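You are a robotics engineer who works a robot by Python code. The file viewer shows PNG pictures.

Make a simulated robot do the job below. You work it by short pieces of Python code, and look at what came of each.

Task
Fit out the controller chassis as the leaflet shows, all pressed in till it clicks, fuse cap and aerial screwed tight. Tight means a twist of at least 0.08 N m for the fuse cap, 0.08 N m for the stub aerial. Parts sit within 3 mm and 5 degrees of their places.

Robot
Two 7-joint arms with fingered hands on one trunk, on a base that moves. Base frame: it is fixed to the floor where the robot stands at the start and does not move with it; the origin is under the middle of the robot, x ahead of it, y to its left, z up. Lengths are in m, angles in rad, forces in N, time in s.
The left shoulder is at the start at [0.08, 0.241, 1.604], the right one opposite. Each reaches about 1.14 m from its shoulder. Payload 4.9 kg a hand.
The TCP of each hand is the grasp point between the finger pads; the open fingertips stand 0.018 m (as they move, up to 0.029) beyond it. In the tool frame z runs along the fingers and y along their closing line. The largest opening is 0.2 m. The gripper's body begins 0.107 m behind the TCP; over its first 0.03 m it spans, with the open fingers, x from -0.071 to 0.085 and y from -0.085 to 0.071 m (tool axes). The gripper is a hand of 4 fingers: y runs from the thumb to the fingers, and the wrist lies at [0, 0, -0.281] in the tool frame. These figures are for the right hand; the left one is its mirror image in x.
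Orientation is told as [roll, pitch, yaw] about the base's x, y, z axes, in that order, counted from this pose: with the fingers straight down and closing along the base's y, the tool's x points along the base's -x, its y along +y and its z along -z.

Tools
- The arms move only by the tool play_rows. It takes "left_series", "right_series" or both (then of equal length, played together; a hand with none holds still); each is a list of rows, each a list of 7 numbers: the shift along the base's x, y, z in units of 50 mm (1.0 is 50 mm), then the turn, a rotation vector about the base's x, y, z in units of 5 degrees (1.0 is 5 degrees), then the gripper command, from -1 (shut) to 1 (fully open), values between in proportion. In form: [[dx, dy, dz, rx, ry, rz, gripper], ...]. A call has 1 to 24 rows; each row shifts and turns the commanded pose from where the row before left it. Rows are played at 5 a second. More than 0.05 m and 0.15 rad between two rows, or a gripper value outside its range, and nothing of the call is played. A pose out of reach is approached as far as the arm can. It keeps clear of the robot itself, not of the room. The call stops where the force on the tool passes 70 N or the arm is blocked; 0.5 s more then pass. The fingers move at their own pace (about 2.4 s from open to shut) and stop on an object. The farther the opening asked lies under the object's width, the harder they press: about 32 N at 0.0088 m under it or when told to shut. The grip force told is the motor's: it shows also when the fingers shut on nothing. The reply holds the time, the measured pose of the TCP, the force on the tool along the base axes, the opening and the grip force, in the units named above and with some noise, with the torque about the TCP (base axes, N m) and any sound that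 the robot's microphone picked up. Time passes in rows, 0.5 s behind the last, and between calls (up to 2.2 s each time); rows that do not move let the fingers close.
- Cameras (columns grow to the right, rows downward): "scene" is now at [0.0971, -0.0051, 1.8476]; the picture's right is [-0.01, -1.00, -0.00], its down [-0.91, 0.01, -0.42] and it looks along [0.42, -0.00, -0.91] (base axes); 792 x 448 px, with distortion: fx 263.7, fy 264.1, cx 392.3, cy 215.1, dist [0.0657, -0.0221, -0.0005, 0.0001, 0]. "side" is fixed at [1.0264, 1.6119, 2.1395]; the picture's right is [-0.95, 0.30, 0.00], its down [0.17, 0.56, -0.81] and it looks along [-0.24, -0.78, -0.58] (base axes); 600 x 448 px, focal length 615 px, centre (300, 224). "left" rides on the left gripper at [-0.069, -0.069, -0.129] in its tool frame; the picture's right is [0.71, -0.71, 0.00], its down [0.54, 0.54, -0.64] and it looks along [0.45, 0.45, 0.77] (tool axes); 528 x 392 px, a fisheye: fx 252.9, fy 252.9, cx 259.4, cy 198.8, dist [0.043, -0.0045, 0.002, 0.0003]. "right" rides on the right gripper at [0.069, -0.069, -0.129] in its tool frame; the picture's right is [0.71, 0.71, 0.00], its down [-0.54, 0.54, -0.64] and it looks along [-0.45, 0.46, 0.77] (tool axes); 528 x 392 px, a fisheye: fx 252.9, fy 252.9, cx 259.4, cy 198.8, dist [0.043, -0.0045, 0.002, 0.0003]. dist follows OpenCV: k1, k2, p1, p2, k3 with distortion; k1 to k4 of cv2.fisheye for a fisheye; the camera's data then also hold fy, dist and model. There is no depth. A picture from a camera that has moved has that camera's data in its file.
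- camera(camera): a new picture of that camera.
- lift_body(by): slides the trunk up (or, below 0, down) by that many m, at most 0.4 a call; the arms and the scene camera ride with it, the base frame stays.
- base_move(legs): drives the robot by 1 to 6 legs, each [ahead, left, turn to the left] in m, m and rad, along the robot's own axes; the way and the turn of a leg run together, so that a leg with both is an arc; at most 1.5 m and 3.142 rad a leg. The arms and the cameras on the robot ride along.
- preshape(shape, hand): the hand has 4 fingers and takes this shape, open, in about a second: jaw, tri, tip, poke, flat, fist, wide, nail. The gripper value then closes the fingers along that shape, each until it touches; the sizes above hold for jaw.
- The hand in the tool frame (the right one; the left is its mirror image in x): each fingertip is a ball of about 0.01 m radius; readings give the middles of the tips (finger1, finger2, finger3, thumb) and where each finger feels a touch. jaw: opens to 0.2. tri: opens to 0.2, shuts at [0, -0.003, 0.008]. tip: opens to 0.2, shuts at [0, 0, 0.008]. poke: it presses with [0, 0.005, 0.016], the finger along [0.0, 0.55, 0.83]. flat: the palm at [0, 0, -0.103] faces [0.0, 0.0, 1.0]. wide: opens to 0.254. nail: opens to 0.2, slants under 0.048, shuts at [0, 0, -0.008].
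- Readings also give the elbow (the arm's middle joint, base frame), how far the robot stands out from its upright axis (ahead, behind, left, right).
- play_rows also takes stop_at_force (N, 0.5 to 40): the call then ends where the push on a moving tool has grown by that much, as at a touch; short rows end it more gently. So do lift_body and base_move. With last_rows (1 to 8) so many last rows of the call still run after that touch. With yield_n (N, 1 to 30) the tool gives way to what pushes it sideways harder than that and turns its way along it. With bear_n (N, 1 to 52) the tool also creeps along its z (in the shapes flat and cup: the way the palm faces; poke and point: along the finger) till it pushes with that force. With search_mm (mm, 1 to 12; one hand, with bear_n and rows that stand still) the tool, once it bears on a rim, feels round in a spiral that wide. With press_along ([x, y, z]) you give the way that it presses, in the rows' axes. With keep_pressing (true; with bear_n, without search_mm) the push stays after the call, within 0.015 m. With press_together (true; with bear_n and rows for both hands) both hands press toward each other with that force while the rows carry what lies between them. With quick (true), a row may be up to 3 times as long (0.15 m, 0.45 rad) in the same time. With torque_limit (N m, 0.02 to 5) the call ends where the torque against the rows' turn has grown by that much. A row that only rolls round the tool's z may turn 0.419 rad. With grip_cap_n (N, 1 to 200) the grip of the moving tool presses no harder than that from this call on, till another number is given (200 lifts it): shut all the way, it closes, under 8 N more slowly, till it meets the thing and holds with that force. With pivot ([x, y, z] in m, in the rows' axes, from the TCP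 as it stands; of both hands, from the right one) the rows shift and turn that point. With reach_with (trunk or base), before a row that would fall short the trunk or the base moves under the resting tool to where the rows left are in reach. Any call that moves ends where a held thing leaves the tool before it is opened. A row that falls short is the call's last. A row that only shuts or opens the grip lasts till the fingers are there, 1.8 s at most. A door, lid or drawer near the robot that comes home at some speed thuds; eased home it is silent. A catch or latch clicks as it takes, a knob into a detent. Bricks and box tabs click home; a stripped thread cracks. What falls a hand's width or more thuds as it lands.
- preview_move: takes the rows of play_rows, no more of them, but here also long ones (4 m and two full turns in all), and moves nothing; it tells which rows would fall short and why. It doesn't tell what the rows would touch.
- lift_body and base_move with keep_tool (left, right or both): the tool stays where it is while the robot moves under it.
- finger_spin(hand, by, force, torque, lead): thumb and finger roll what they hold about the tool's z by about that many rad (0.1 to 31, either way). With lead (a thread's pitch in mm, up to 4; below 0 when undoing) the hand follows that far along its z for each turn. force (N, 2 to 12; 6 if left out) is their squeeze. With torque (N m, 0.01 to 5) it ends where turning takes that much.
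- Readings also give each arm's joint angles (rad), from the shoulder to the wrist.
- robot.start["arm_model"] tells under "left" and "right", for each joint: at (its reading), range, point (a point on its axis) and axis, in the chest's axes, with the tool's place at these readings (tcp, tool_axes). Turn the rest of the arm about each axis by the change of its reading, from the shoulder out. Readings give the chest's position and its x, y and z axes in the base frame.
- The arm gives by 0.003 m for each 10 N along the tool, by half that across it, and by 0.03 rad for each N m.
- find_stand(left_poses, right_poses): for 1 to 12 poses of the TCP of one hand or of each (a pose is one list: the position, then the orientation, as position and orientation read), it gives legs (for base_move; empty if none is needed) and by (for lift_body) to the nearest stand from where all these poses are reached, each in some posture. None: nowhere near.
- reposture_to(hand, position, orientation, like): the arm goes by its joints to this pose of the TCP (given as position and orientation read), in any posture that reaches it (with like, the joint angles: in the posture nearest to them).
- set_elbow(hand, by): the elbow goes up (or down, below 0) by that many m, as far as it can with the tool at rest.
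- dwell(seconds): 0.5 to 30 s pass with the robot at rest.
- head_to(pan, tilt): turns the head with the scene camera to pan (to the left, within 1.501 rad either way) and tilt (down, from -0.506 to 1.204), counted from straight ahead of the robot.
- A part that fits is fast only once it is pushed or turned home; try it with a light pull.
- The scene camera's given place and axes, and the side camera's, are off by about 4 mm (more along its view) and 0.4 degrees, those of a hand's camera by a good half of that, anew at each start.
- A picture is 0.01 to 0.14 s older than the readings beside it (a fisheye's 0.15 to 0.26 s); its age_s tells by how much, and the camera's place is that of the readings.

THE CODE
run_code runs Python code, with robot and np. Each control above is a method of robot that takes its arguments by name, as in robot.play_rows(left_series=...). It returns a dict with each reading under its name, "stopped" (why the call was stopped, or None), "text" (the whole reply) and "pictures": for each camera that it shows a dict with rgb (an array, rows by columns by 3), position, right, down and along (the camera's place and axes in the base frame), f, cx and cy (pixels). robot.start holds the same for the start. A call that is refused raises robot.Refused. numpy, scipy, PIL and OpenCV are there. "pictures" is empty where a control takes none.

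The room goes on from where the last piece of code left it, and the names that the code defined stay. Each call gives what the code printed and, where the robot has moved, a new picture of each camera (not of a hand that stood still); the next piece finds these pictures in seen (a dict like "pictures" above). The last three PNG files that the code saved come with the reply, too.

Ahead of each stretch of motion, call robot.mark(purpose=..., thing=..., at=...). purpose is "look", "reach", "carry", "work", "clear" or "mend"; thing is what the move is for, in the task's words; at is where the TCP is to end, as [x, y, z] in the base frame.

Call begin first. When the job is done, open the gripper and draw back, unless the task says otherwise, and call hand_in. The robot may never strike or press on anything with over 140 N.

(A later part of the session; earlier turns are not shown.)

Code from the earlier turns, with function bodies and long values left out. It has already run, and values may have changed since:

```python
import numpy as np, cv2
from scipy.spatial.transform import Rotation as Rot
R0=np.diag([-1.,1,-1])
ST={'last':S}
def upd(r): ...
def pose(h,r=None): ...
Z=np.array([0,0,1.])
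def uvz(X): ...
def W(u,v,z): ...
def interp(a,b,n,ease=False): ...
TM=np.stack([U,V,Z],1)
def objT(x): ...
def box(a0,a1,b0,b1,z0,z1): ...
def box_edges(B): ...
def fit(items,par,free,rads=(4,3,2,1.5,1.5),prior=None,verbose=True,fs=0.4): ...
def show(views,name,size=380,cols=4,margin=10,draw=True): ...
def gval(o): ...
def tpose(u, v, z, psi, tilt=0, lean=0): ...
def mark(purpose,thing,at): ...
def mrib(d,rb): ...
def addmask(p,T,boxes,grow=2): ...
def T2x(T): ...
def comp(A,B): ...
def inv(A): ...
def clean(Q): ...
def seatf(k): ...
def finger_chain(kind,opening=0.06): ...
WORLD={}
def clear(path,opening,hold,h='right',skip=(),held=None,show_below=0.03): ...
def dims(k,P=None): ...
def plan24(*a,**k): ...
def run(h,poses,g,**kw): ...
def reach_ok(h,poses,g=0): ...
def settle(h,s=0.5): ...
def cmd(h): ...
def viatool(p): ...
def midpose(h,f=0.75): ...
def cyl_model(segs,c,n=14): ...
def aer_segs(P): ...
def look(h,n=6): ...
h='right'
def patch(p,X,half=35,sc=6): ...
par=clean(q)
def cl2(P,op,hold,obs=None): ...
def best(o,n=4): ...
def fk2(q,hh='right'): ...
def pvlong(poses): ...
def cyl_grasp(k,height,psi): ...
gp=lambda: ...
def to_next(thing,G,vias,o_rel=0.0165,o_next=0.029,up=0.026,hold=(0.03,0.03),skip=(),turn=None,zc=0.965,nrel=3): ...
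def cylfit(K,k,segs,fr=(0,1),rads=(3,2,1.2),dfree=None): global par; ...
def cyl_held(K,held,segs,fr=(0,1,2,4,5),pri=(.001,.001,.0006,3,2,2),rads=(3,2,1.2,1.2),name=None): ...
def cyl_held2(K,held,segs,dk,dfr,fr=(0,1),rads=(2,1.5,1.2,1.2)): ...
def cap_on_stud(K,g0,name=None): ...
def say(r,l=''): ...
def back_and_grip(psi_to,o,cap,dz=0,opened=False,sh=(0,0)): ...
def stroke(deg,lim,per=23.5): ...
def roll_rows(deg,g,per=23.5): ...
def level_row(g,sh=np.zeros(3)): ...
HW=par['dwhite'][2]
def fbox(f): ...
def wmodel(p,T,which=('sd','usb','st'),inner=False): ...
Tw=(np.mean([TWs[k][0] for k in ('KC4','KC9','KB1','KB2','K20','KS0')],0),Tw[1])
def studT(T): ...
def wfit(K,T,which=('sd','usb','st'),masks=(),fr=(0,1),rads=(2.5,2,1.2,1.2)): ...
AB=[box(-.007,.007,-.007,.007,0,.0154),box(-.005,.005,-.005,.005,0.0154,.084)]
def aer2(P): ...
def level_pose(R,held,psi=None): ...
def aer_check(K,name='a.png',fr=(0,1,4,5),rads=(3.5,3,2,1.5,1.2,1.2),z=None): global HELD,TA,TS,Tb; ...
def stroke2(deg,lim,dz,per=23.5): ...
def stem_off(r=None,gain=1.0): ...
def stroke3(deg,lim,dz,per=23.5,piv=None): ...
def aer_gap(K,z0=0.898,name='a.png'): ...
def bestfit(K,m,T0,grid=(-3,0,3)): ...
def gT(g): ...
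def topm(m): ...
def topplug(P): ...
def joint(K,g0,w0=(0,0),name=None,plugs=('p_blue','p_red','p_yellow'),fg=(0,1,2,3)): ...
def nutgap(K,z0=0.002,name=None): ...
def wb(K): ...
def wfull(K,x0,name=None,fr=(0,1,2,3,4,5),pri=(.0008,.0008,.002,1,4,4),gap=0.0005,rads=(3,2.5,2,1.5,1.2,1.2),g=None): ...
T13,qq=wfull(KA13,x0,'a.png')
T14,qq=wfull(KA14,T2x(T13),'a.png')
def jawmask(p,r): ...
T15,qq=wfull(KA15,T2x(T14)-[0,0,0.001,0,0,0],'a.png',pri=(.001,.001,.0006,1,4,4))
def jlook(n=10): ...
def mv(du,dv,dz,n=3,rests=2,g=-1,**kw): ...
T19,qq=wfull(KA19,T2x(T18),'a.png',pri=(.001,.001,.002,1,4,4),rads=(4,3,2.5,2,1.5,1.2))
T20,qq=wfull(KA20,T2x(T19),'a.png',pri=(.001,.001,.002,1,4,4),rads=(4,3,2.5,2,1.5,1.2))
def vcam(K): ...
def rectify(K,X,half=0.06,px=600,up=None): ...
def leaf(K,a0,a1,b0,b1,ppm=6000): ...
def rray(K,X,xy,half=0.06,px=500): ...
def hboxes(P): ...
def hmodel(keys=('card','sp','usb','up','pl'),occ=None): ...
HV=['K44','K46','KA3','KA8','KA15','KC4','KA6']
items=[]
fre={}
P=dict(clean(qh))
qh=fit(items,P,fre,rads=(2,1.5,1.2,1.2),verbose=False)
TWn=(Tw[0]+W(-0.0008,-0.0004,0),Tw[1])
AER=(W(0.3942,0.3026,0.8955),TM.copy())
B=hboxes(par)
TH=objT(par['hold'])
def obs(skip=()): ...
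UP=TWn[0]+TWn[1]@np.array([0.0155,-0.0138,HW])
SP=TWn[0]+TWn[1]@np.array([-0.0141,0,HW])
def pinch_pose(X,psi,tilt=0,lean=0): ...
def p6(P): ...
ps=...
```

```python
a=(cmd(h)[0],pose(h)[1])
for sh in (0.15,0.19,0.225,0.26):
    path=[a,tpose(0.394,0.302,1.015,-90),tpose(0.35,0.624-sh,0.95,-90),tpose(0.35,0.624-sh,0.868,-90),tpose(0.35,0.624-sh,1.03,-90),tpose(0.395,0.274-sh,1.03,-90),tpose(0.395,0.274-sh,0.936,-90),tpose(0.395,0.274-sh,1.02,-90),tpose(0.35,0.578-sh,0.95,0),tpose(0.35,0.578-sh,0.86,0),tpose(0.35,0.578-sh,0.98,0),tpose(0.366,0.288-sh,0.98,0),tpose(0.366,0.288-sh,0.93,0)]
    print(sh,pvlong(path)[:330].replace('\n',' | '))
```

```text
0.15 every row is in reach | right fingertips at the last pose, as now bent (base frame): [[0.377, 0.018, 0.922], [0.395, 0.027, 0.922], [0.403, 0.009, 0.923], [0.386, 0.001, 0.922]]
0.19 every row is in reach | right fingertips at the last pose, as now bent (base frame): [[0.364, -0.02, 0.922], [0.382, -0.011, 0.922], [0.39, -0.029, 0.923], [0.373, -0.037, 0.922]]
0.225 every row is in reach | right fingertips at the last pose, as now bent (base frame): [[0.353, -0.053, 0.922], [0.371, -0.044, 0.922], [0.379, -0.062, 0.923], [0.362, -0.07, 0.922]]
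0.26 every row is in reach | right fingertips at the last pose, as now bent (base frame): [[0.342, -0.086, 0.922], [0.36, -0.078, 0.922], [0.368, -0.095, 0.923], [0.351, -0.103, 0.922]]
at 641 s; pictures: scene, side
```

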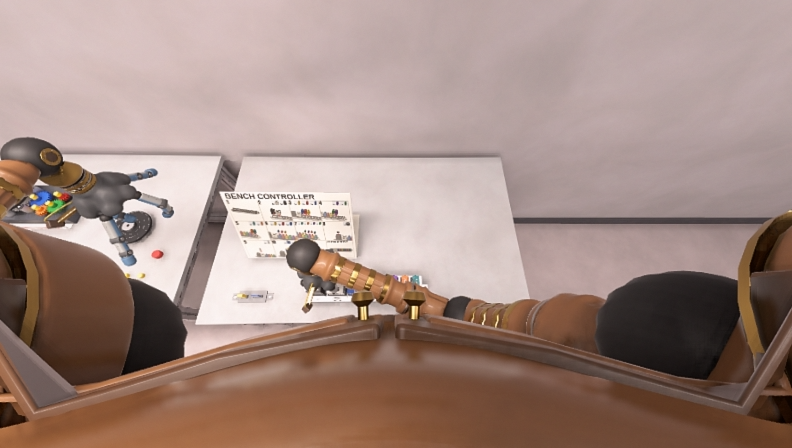

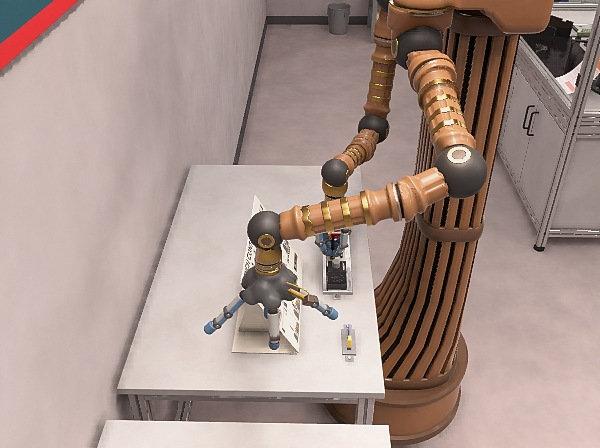

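```python
mark('clear','stub aerial',W(0.394,0.302,1.015))
rows=[[*map(float,W(0.0002,0,-0.0022)/0.05),0,0,0.6,-1],[0,0,0,0,0,0,gval(0.05)]]
r=robot.play_rows(right_series=rows); upd(r); say(r,'open'); assert r['right_finger_force']<3 and r['right_opening']>0.035 and not r.get('heard')
a=(cmd(h)[0],pose(h)[1]); b=tpose(0.394,0.3025,1.018,-90)
path=[a]+interp(a,b,5); r=run(h,path,gval(0.09)); assert not r['stopped']
r=robot.preshape(shape='tip',hand='right'); upd(r); say(r,'tip')
KA22=look(h,10); T22,qq=wfull(KA22,T2x(T20),'a.png',pri=(.001,.001,.002,1,4,4),rads=(4,3,2.5,2,1.5,1.2)); Tk=bestfit(KA22,'black',seatf('black')(par),grid=(-1,1))
```

```text
open t 643.0 [0.3931 0.3024 0.9341] psi -52.1 F [ 0.  -0.7 -0.1] T [-0.01, -0.01, 0.01] open 0.0492 grip 0.1 None None None
t 644.6 uvz [0.3918 0.3038 1.02  ] psi -89.6 z [ 0.004  0.003 -1.   ] F [-0.6 -1.  -1.1] mean None T [0.02 0.01 0.02] open 0.0893 grip 0.1
tip t 645.5 [0.392  0.3039 1.0199] psi -89.8 F [ 0.2 -0.5 -0.1] T [-0.01, 0.02, -0.04] open 0.19 grip 0.1 None None None
base [-0.7 -0.7 -0.1] yaw,roll,pitch [ 0.3 -1.4 -1.4] top shift [-2.1  0.7 -0.2] [(201, 0.34)]
black [-1.1  1.5  0. ] [(109, 0.15)] [[-1.1, 1.5], [-1.1, 1.5], [-1.1, 1.5]]
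at 646 s; pictures: scene, right, side, a.png
```

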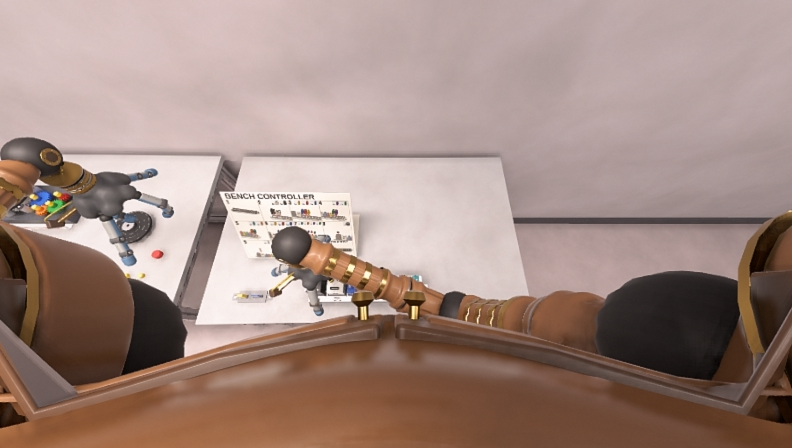

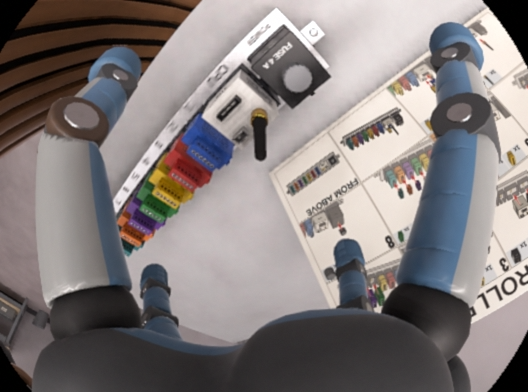

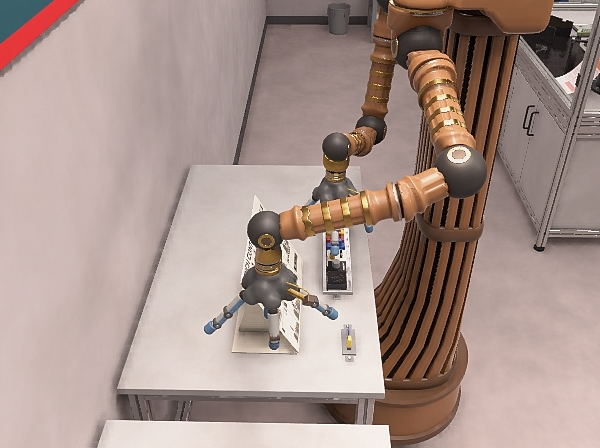

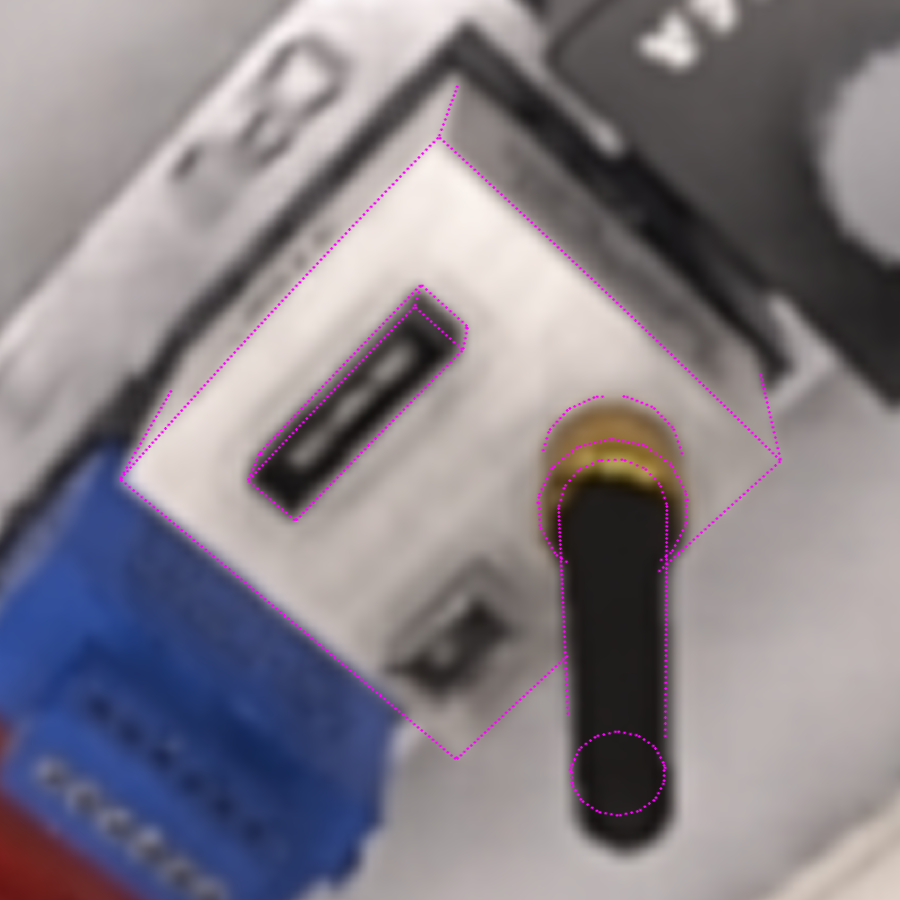

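```python
VW={'KA13':T13,'KA14':T14,'KA15':T15,'KA19':T19,'KA20':T20,'KA22':(T22[0]+W(-0.0012,0.0012,0),T20[1])}
P=dict(par,ae=np.array([0.0147,0.014,0.001])); items=[]; fre={'ae':[0,1,2]}; pri={}
def mk(k):
    p=viatool(globals()[k]); pf=lambda P:objT(P['w'+k]); d=dims('white')
    def mf(P):
        o,R=pf(P); e,bx=mrib(d,par['drib']); E=[]; off=np.array([P['ae'][0],P['ae'][1],HW+P['ae'][2]])
        for a,b in e:
            if max(a[2],b[2])<0.02: continue
            a=a.copy(); b=b.copy(); a[2]=max(a[2],0.022); b[2]=max(b[2],0.022); E.append((a,b))
        ea,ba=cyl_model(aer_segs(P),R.T@(p['position']-o)-off)
        return E+[(a+off,b+off) for a,b in ea]+box_edges(fbox(P['fsd'])),bx+[B+off for B in ba]+[fbox(P['fsd']),AB[0]+off]
    return (p,pf,mf)
for k,T in VW.items():
    P['w'+k]=T2x(T); items.append(mk(k)); fre['w'+k]=[0,1,2,3,4,5]; pri['w'+k]=np.array([.002,.002,.001,1,1.5,1.5])*0.4
fre['fsd']=[0,1,2,3,4]
qa=fit(items,P,fre,rads=(3,2.5,2,1.5,1.2,1.2),prior=pri,verbose=False)
for k in fre: print(k,qa[k].round(4))
print(qa['_res']); show([(p,[(pf(qa),mf(qa))]) for p,pf,mf in items],'a.png',600,cols=3,margin=4)
```

```text
ae [0.0145 0.0142 0.0012]
wKA13 [ 0.38    0.2876  0.8377  0.3168  3.0683 -0.871 ]
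wKA14 [ 0.3793  0.2879  0.8385  0.1818  2.6552 -0.7231]
wKA15 [ 0.3799  0.2886  0.8377 -0.2293  3.0327 -1.0109]
wKA19 [ 0.3801  0.288   0.8365  0.2856  0.2317 -0.5505]
wKA20 [ 0.3808  0.2877  0.8362  0.1926 -0.4052 -1.2648]
wKA22 [ 0.3789  0.2888  0.8361  0.1941 -0.3813 -0.1987]
fsd [-0.0145  0.0001  0.0069  0.0289  0.0111]
[(240, 0.33), (292, 0.26), (263, 0.22), (174, 0.17), (302, 0.27), (204, 0.23)]
at 646 s; pictures: a.png
```

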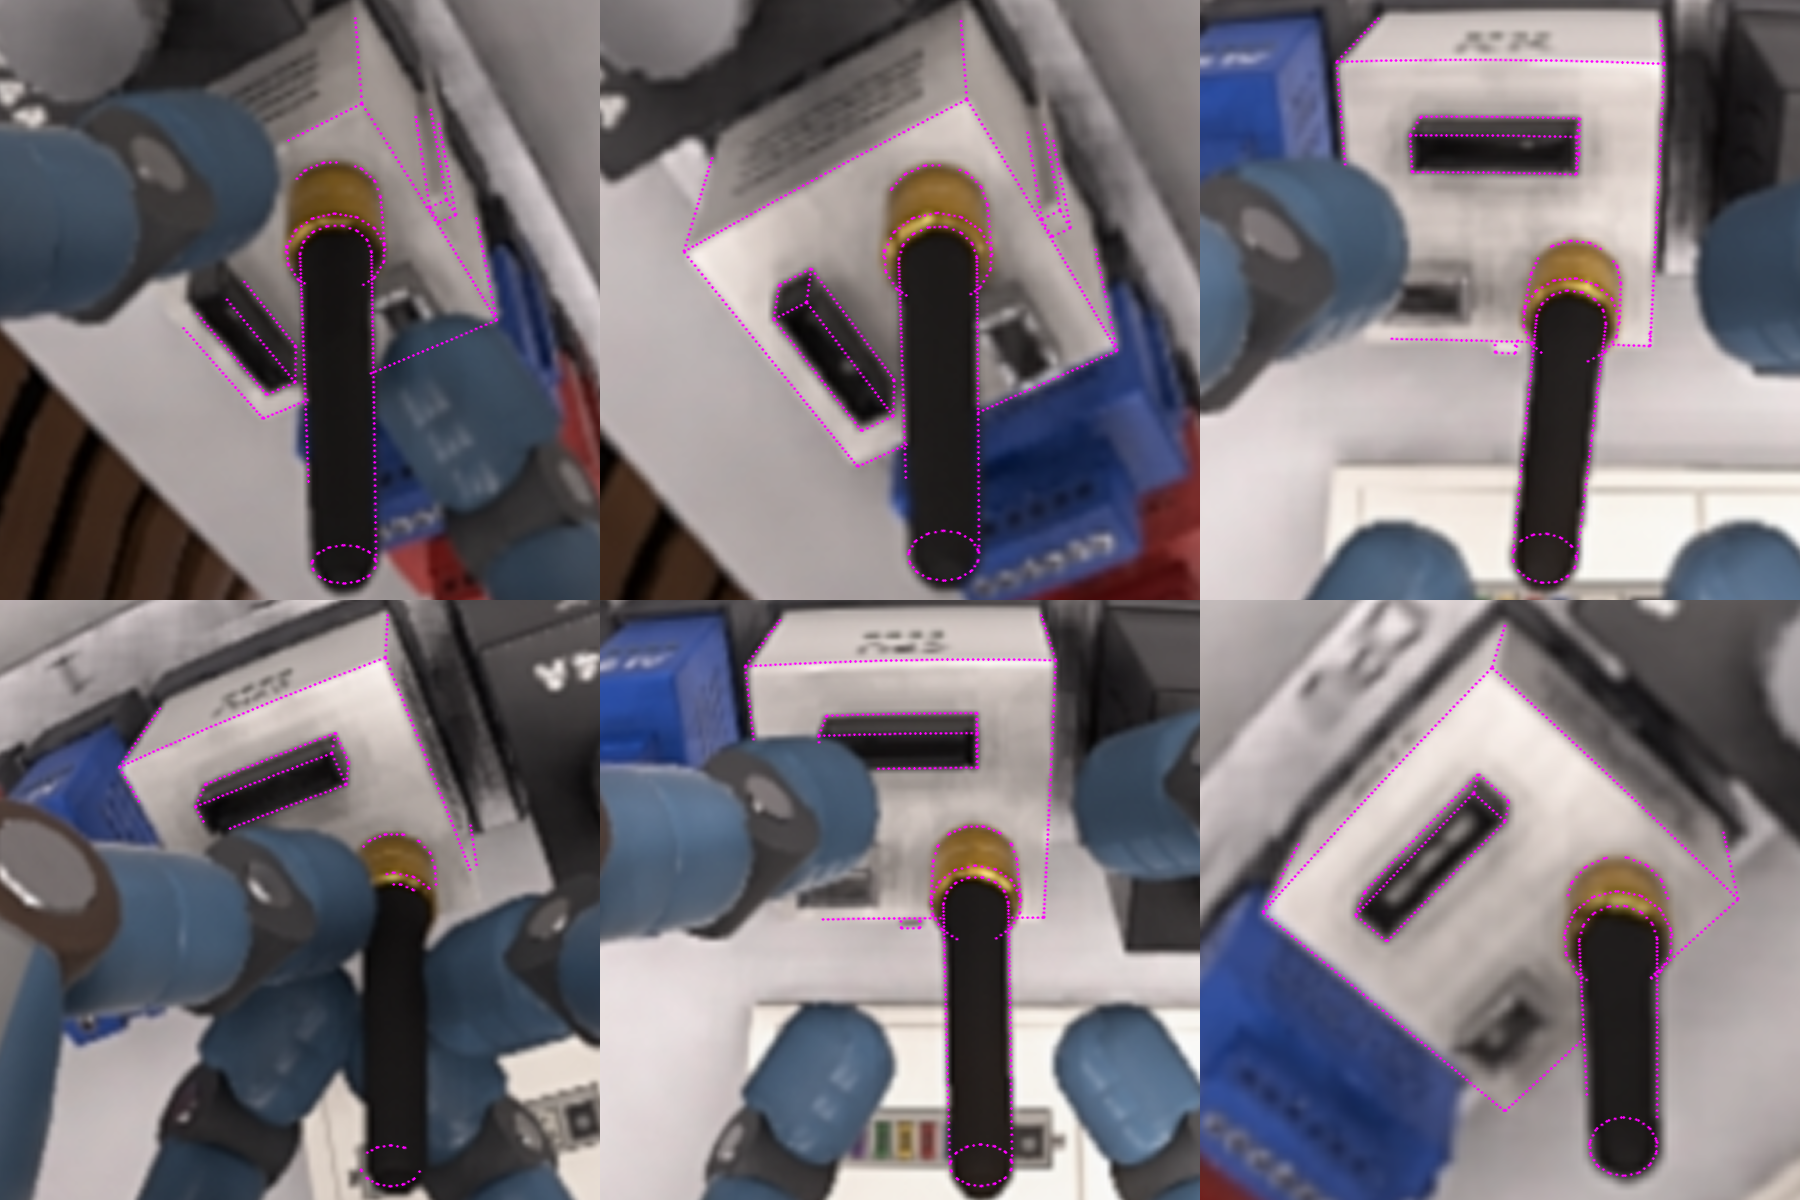

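```python
par['fsd']=qa['fsd'].copy(); par['ae']=qa['ae'].copy()
TV={k:objT(qa['w'+k]) for k in ('KA14','KA15','KA20','KA22')}
for k in ('KA3','KA4','KA6','KA8','KA10','KC4','KF0'): TV[k]=bestfit(globals()[k],'white',Tw,grid=(-2,0))
def portm(P,inner=True):
    f=P['fusb']; B=fbox(f); t=P['tusb'][0]; I=box(f[0]-f[2]/2+t,f[0]+f[2]/2-t,f[1]-f[3]/2+t,f[1]+f[3]/2-t,HW,HW+f[4]+1e-4)
    E=box_edges(B)+([(a,b) for a,b in box_edges(I) if min(a[2],b[2])>HW+0.001] if inner else [])
    return E,[B]
P=dict(par,fusb=np.array([0.0146,-0.0143,0.0085,0.0165,0.0095]),tusb=np.array([0.0016]))
items=[]
for k,T in TV.items():
    p=viatool(globals()[k])
    if k in ('KA14','KA15','KA20','KA22','KA8','KA10'): p=addmask(p,(T[0]+T[1]@np.array([0.0145,0.0142,HW]),T[1]),AB,1)
    items.append((p,(lambda T:lambda P:T)(T),portm))
qu=fit(items,P,{'fusb':[0,1,2,3,4],'tusb':[0]},rads=(1.5,1.2,1.0,1.0),verbose=False); print(qu['fusb'],qu['tusb'],qu['_res'])
show([(p,[(pf(qu),mf(qu))]) for p,pf,mf in items],'a.png',330,cols=6,margin=5); show([(p,[(pf(qu),mf(qu))]) for p,pf,mf in items],'b.png',330,cols=6,margin=5,draw=False)
```

```text
white [-0.2  0.   0. ] [(77, 0.19)] [[-0.2, -0.0], [-0.2, -0.0], [-0.2, -0.0]]
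white [-0.4  0.2  0. ] [(80, 0.3)] [[-0.4, 0.2], [-0.3, -1.8], [-0.4, -1.8]]
white [-0.8 -0.4  0. ] [(64, 0.23)] [[-0.7, -0.4], [-0.7, -0.4], [-0.7, -0.4]]
white [-2.8 -0.5  0. ] [(65, 0.22)] [[-2.8, -0.5], [-1.3, -0.5], [-1.2, -0.5]]
white [-2.3 -2.5  0. ] [(75, 0.28)] [[-2.3, -2.5], [-2.3, 0.7], [-2.3, 0.6]]
white [0.3 0.3 0. ] [(143, 0.18)] [[-3.4, 0.3], [0.4, -1.9], [-3.4, -1.9]]
white [ 0.6 -0.3  0. ] [(119, 0.21)] [[0.6, -0.3], [-2.2, -0.3], [-2.2, -0.3]]
[ 0.0154 -0.0141  0.0094  0.0171  0.0094] [0.0014] [(43, 0.26), (34, 0.41), (17, 0.15), (42, 0.16), (56, 0.26), (62, 0.27), (59, 0.37), (62, 0.32), (55, 0.4), (83, 0.33), (73, 0.27)]
at 646 s; pictures: a.png, b.png
```

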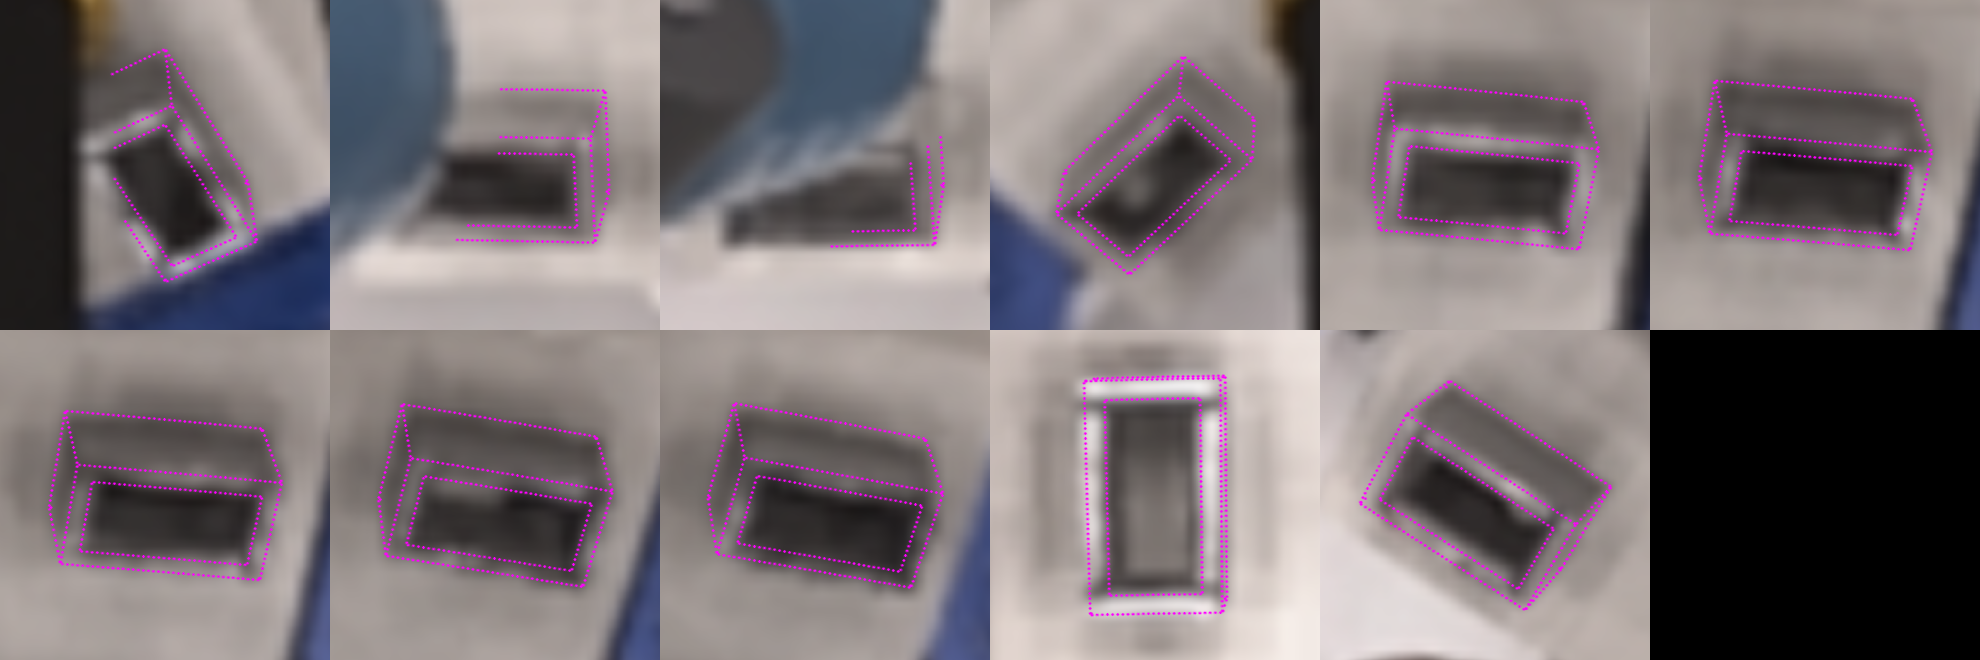

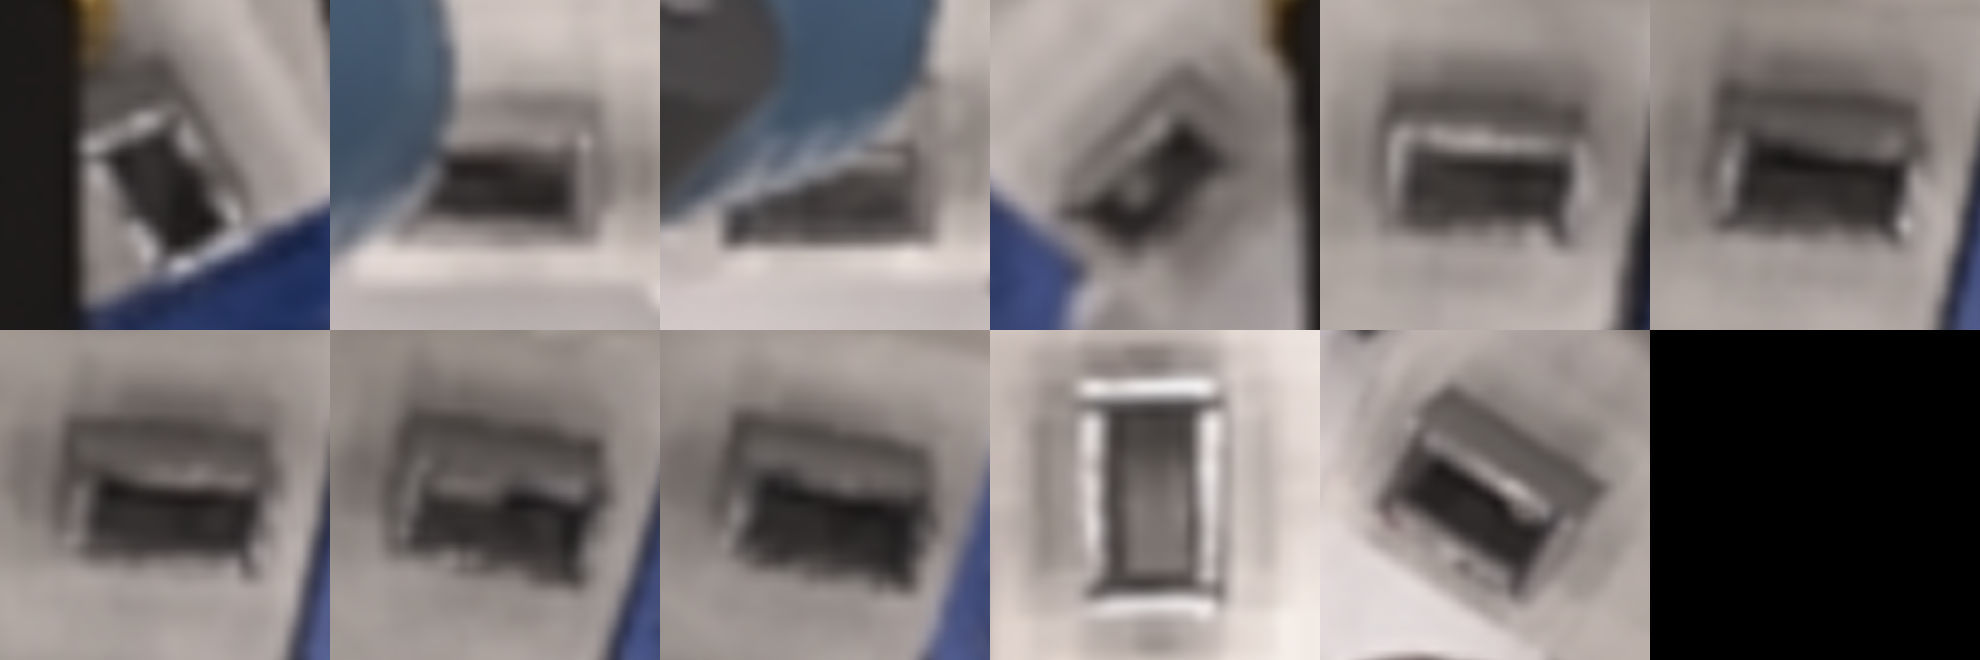

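```python
par['fusb']=qu['fusb'].copy(); par['tusb']=qu['tusb'].copy()
mark('reach','USB dongle',W(0.3505,0.6237,0.868))
r=robot.base_move(legs=[[0.002,0.18,0.0]]); upd(r); say(r,'base'); print(r['robot x, y, heading'] if 'robot x, y, heading' in r else '', r['right_joint angles'], uvz(np.array(r['left_position'])))
```

```text
base t 647.9 [0.3904 0.4889 1.0186] psi -89.4 F [-0.3  0.9  0.2] T [-0.01, 0.0, -0.02] open 0.199 grip 0.1 None None None
[0.1978, 0.213, -0.309] [-0.834, 0.143, -0.374, 1.866, 0.054, -1.99, 1.23] [0.5474 1.008  1.1009]
at 648 s; pictures: scene, right, left, side
```

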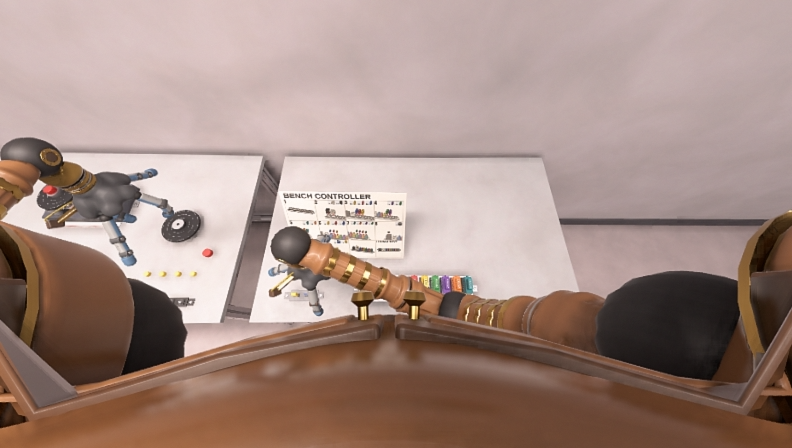

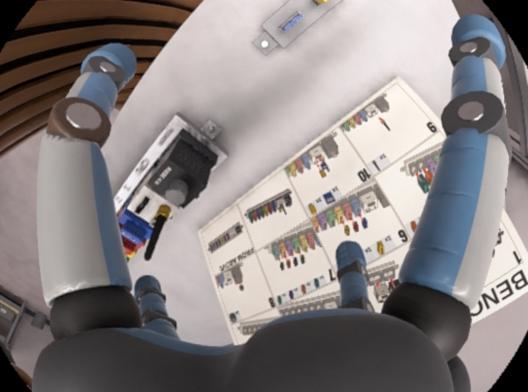

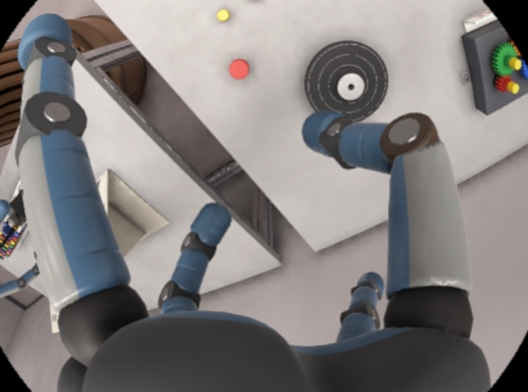

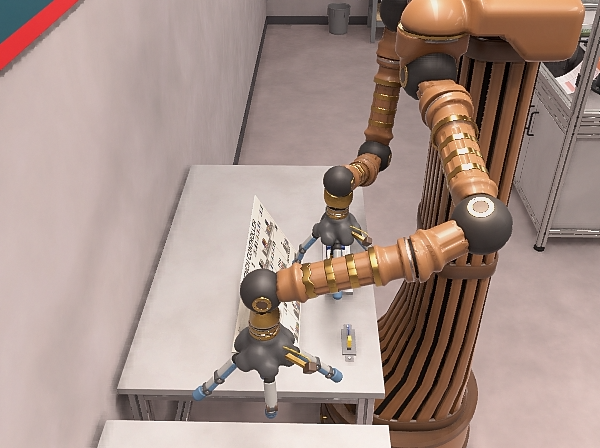

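```python
def usb_grasp():
    T=objT(par['hold']); u_=par['dusb']; X=T[0]+T[1]@np.array([u_[5],u_[0],u_[4]-0.0062]); return pinch_pose(X,-90+par['hold'][3],-2.5,0)
G=usb_grasp(); Hv=(G[0]+0.026*Z,G[1]); a=(cmd(h)[0],pose(h)[1])
path=plan24(a,[W(0.351,0.62,0.945)],Hv,hold=(0.0,0.02),rad=0.05,ds=0.028); print(len(path)); o=clear(path,0.03,False); assert reach_ok(h,path)
r=run(h,path+[Hv],gval(0.024)); assert not r['stopped']
KU0=settle(h); say(ST['last']); print(ST['last']['right_joint angles'],ST['last']['right_elbow'])
def hfit(K,fr=(0,1,3),name=None,keys=('card','sp','usb','up','pl'),rads=(4,3,2,1.5,1.2),occ=None):
    p=viatool(K); qq=fit([(p,lambda P:objT(P['hold']),hmodel(keys,occ))],par,{'hold':list(fr)},rads=rads,verbose=False); print('holder',qq['hold'].round(4),qq['_res']); par['hold']=qq['hold'].copy()
    if name: show([(p,[(objT(par['hold']),hmodel(keys,occ)(par))])],name,900,margin=10)
hfit(KU0,name='a.png')
```

```text
10
clear: {'dongle': 0.0185}
t 650.4 uvz [0.3495 0.6227 0.8926] psi -89.6 z [ 0.    -0.043 -0.999] F [-0.6  0.1 -0.5] mean None T [ 0.04 -0.02  0.  ] open 0.0547 grip 0.1
 t 651.0 [0.3495 0.6226 0.8926] psi -89.6 F [-0.1 -0.3 -0.2] T [-0.02, 0.0, 0.01] open 0.0292 grip 4.8 None None None
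[-1.047, 0.412, -0.422, 1.206, 0.157, -1.623, 1.449] [0.3487, 0.1128, 1.2086]
holder [ 0.3489  0.5798  0.8226 -0.1138  0.      0.    ] [(257, 0.39)]
at 651 s; pictures: scene, right, side, a.png
```

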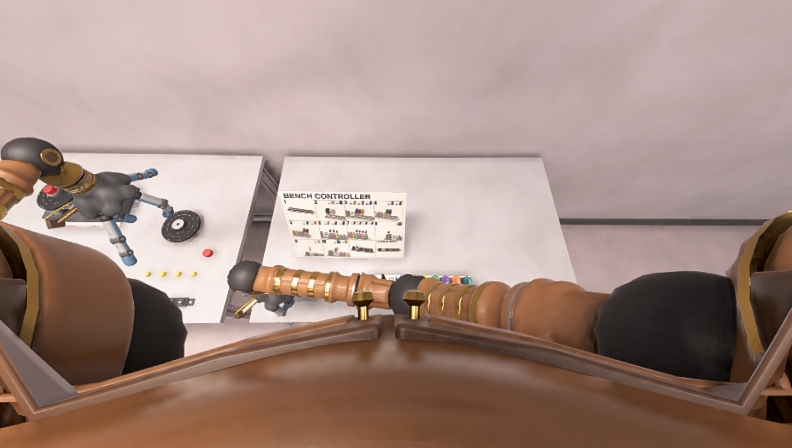

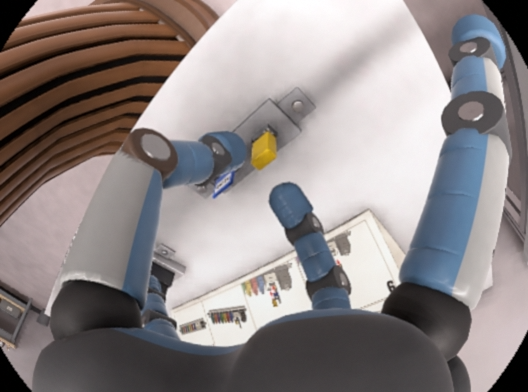

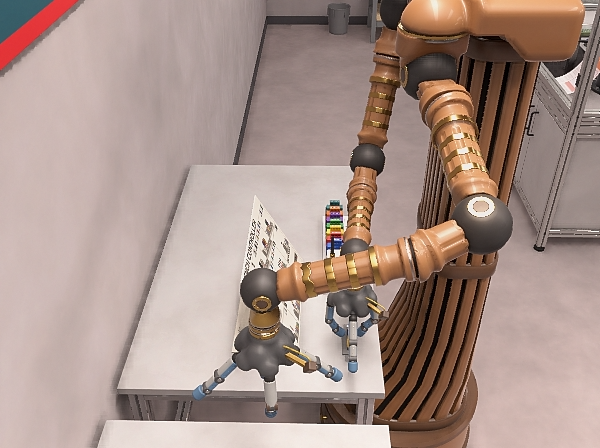

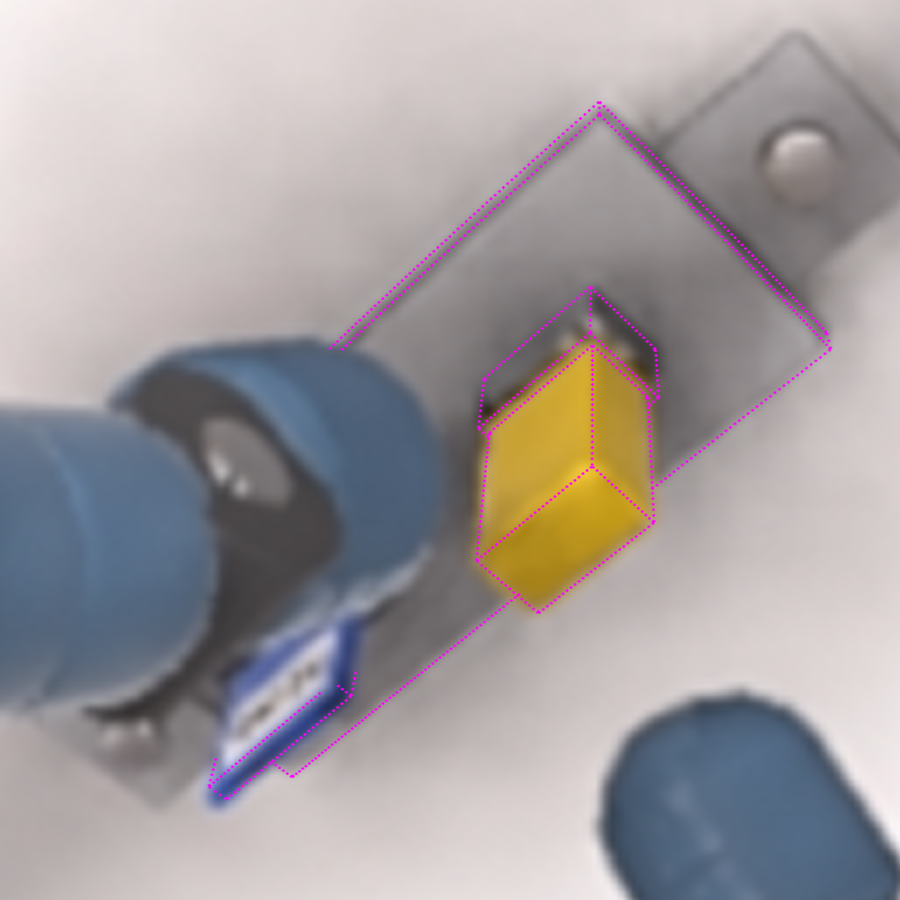

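```python
HV2=['K44','K46','KA3','KA8','KA15','KA6','KU0']; P=dict(par); items=[]; fre={}
for k in HV2:
    P['h'+k]=(qh['h'+k] if 'h'+k in qh else par['hold']).copy(); items.append((viatool(globals()[k]),(lambda k:lambda P:objT(P['h'+k]))(k),hmodel())); fre['h'+k]=[0,1,3]
fre.update(dsd=[0,1,2],dsp=[0,1,2,3],dusb=[0,1,2,4,5],dup=[0,1,2],dpl=[0,1,2])
qh2=fit(items,P,fre,rads=(2.5,2,1.5,1.2,1.2),verbose=False)
for k in fre: print(k,qh2[k].round(4))
print(qh2['_res'])
for k in ('dsd','dsp','dusb','dup','dpl'): par[k]=qh2[k].copy()
par['hold']=qh2['hKU0'].copy(); show([(p,[(pf(qh2),mf(qh2))]) for p,pf,mf in items[-1:]],'a.png',800,margin=4)
G=usb_grasp(); print(uvz(G[0]),uvz(pose(h)[0]),uvz(cmd(h)[0]))
```

```text
hK44 [0.3498 0.5773 0.8226 0.3244 0.     0.    ]
hK46 [0.3492 0.5765 0.8226 0.3503 0.     0.    ]
hKA3 [0.3511 0.5767 0.8226 0.1123 0.     0.    ]
hKA8 [0.3505 0.5771 0.8226 0.0276 0.     0.    ]
hKA15 [0.3493 0.5778 0.8226 0.786  0.     0.    ]
hKA6 [0.351  0.5762 0.8226 0.068  0.     0.    ]
hKU0 [ 0.3489  0.5799  0.8226 -0.1007  0.      0.    ]
dsd [0.0027 0.0225 0.0381]
dsp [0.0082 0.0302 0.0162 0.005 ]
dusb [0.0461 0.009  0.0167 0.0172 0.0441 0.0002]
dup [0.0111 0.0184 0.0176]
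dpl [ 0.0197 -0.0277  0.0704]
[(278, 0.26), (262, 0.28), (204, 0.21), (208, 0.19), (222, 0.31), (215, 0.2), (260, 0.23)]
[0.3492 0.6263 0.8685] [0.3495 0.6226 0.8926] [0.3508 0.6243 0.894 ]
at 651 s; pictures: scene, side, a.png
```

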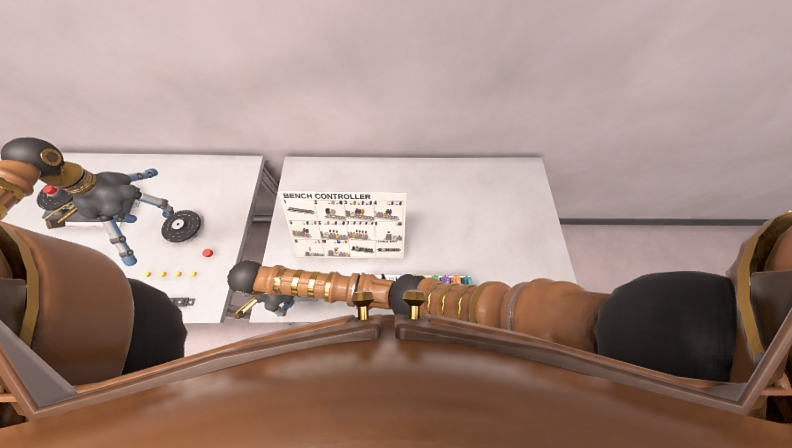

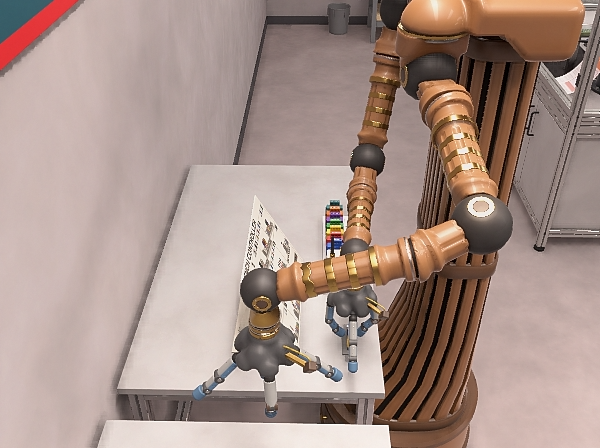

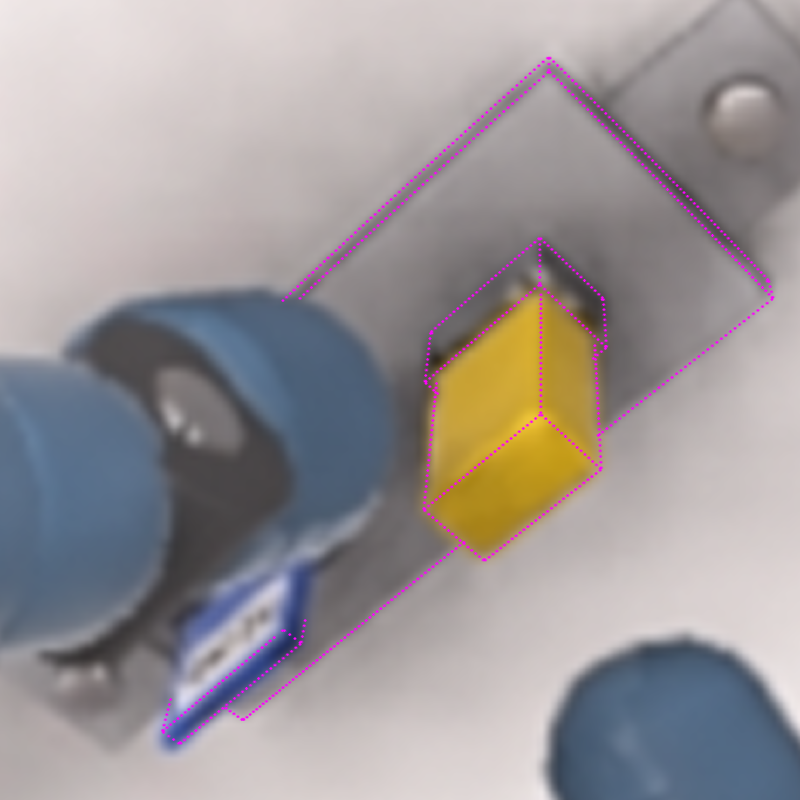

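```python
BIAS=np.array([0.0005,-0.0007,0])   # camera sees things this much toward itself (tool axes)
def debias(G): return (G[0]-G[1]@BIAS,G[1])
G=debias(usb_grasp()); a=midpose(h,0.5); path=[a]+interp(a,(G[0]+0.005*Z,G[1]),2)+[(G[0]+0.0004*Z,G[1])]*2
r=run(h,path,gval(0.021)); assert not r['stopped']
KU1=look(h,8); hfit(KU1,fr=(0,1),name='a.png',rads=(3,2,1.5,1.2)); G=debias(usb_grasp()); a=pose(h); print('to go tool',a[1].T@(G[0]-a[0]),'cmd-pose',a[1].T@(cmd(h)[0]-a[0]))
```

```text
t 652.3 uvz [0.3507 0.6254 0.8681] psi -90.2 z [ 0.001 -0.044 -0.999] F [1.  0.7 0.3] mean None T [ 0.   -0.03 -0.01] open 0.0213 grip 0.1
holder [ 0.3493  0.5793  0.8226 -0.1007  0.      0.    ] [(242, 0.29)]
to go tool [-0.0001 -0.0004 -0.0004] cmd-pose [ 0.0005 -0.0006 -0.0012]
at 652 s; pictures: scene, right, side, a.png
```

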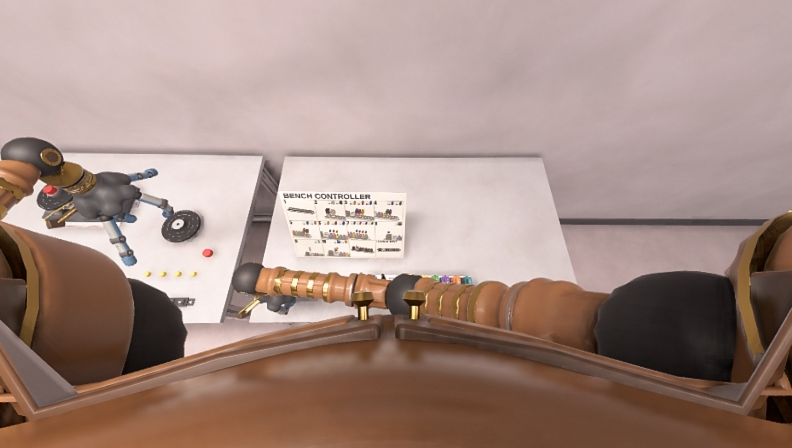

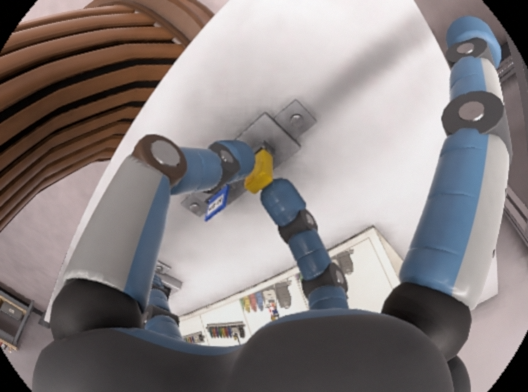

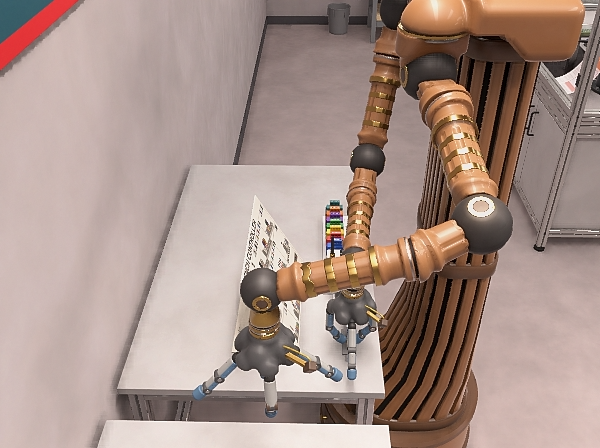

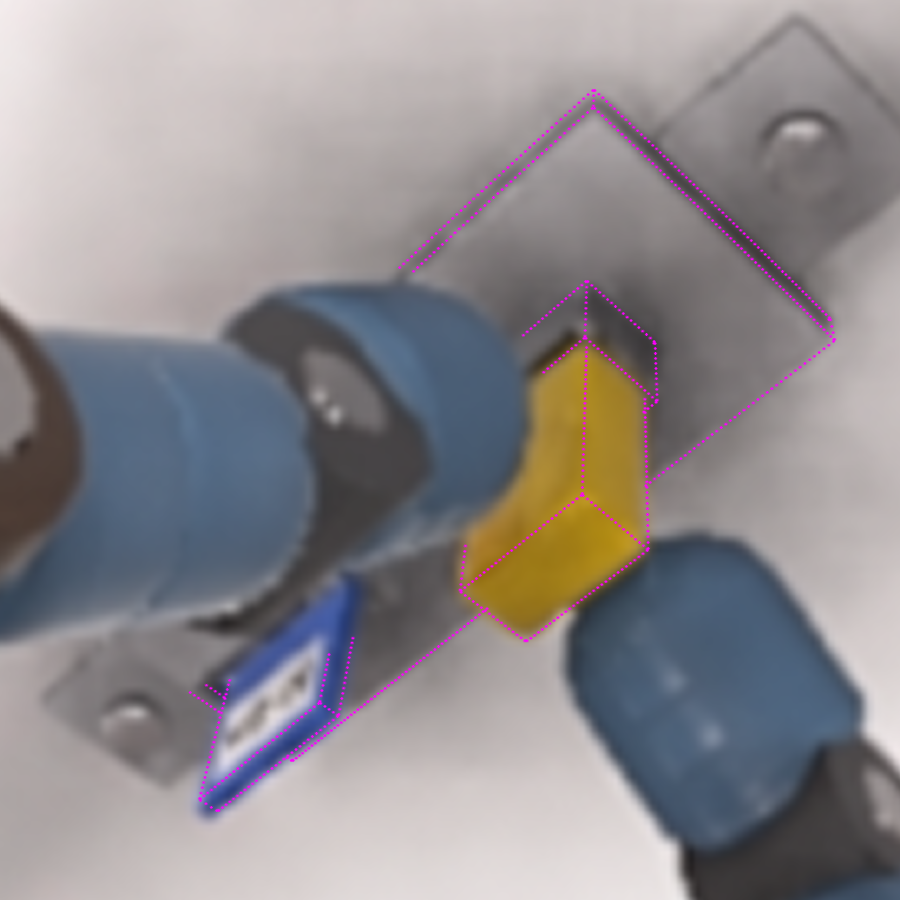

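```python
r=robot.play_rows(right_series=[[0,0,0,0,0,0,-1]]*2,grip_cap_n=18); upd(r); say(r,'grip'); print(r['right_fingertips'],r.get('right_mean force'))
assert 0.005<r['right_opening']<0.011
KU2=look(h,8); hfit(KU2,fr=(0,1),rads=(3,2,1.5,1.2))
T=objT(par['hold']); u_=par['dusb']; TU=(T[0]+T[1]@np.array([u_[5],u_[0],u_[4]]),T[1]); HELD=comp(inv(KU2['tool']),TU); print('top in tool',HELD[0])
mark('carry','USB dongle',UP+0.041*Z)
r=robot.play_rows(right_series=[[0,0,d/0.05,0,0,0,-1] for d in (0.003,0.005,0.007,0.010,0.015)],stop_at_force=12); upd(r); say(r,'lift')
KU3=look(h,10); im,_=patch(viatool(KU3),comp(KU3['tool'],HELD)[0]-0.02*Z,40,11); im.save('a.png')
```

```text
grip t 654.0 [0.3507 0.6255 0.8685] psi -90.2 F [ 0.3 -1.1 -0.2] T [0.0, -0.01, -0.02] open 0.0051 grip 17.9 None None [None, [-0.0004, 0.0054, 0.0085], None, [0.0, -0.0052, 0.0077]]
[[0.1276, -0.0001, -0.0004], [0.0, 0.0126, 0.0075], [-0.1265, 0.0004, 0.0001], [0.0004, -0.0122, 0.0082]] [0.02, -0.07, 0.39]
holder [ 0.3494  0.5794  0.8226 -0.1007  0.      0.    ] [(185, 0.21)]
top in tool [ 0.0001 -0.0009  0.0018]
lift t 656.2 [0.3498 0.6267 0.9087] psi -90.1 F [-0.7 -0.2  0.4] T [0.03, 0.03, 0.01] open 0.0051 grip 17.3 None None [None, [-0.0004, 0.005, 0.0076], None, [-0.0002, -0.0053, 0.0083]]
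at 656 s; pictures: scene, right, side, a.png
```

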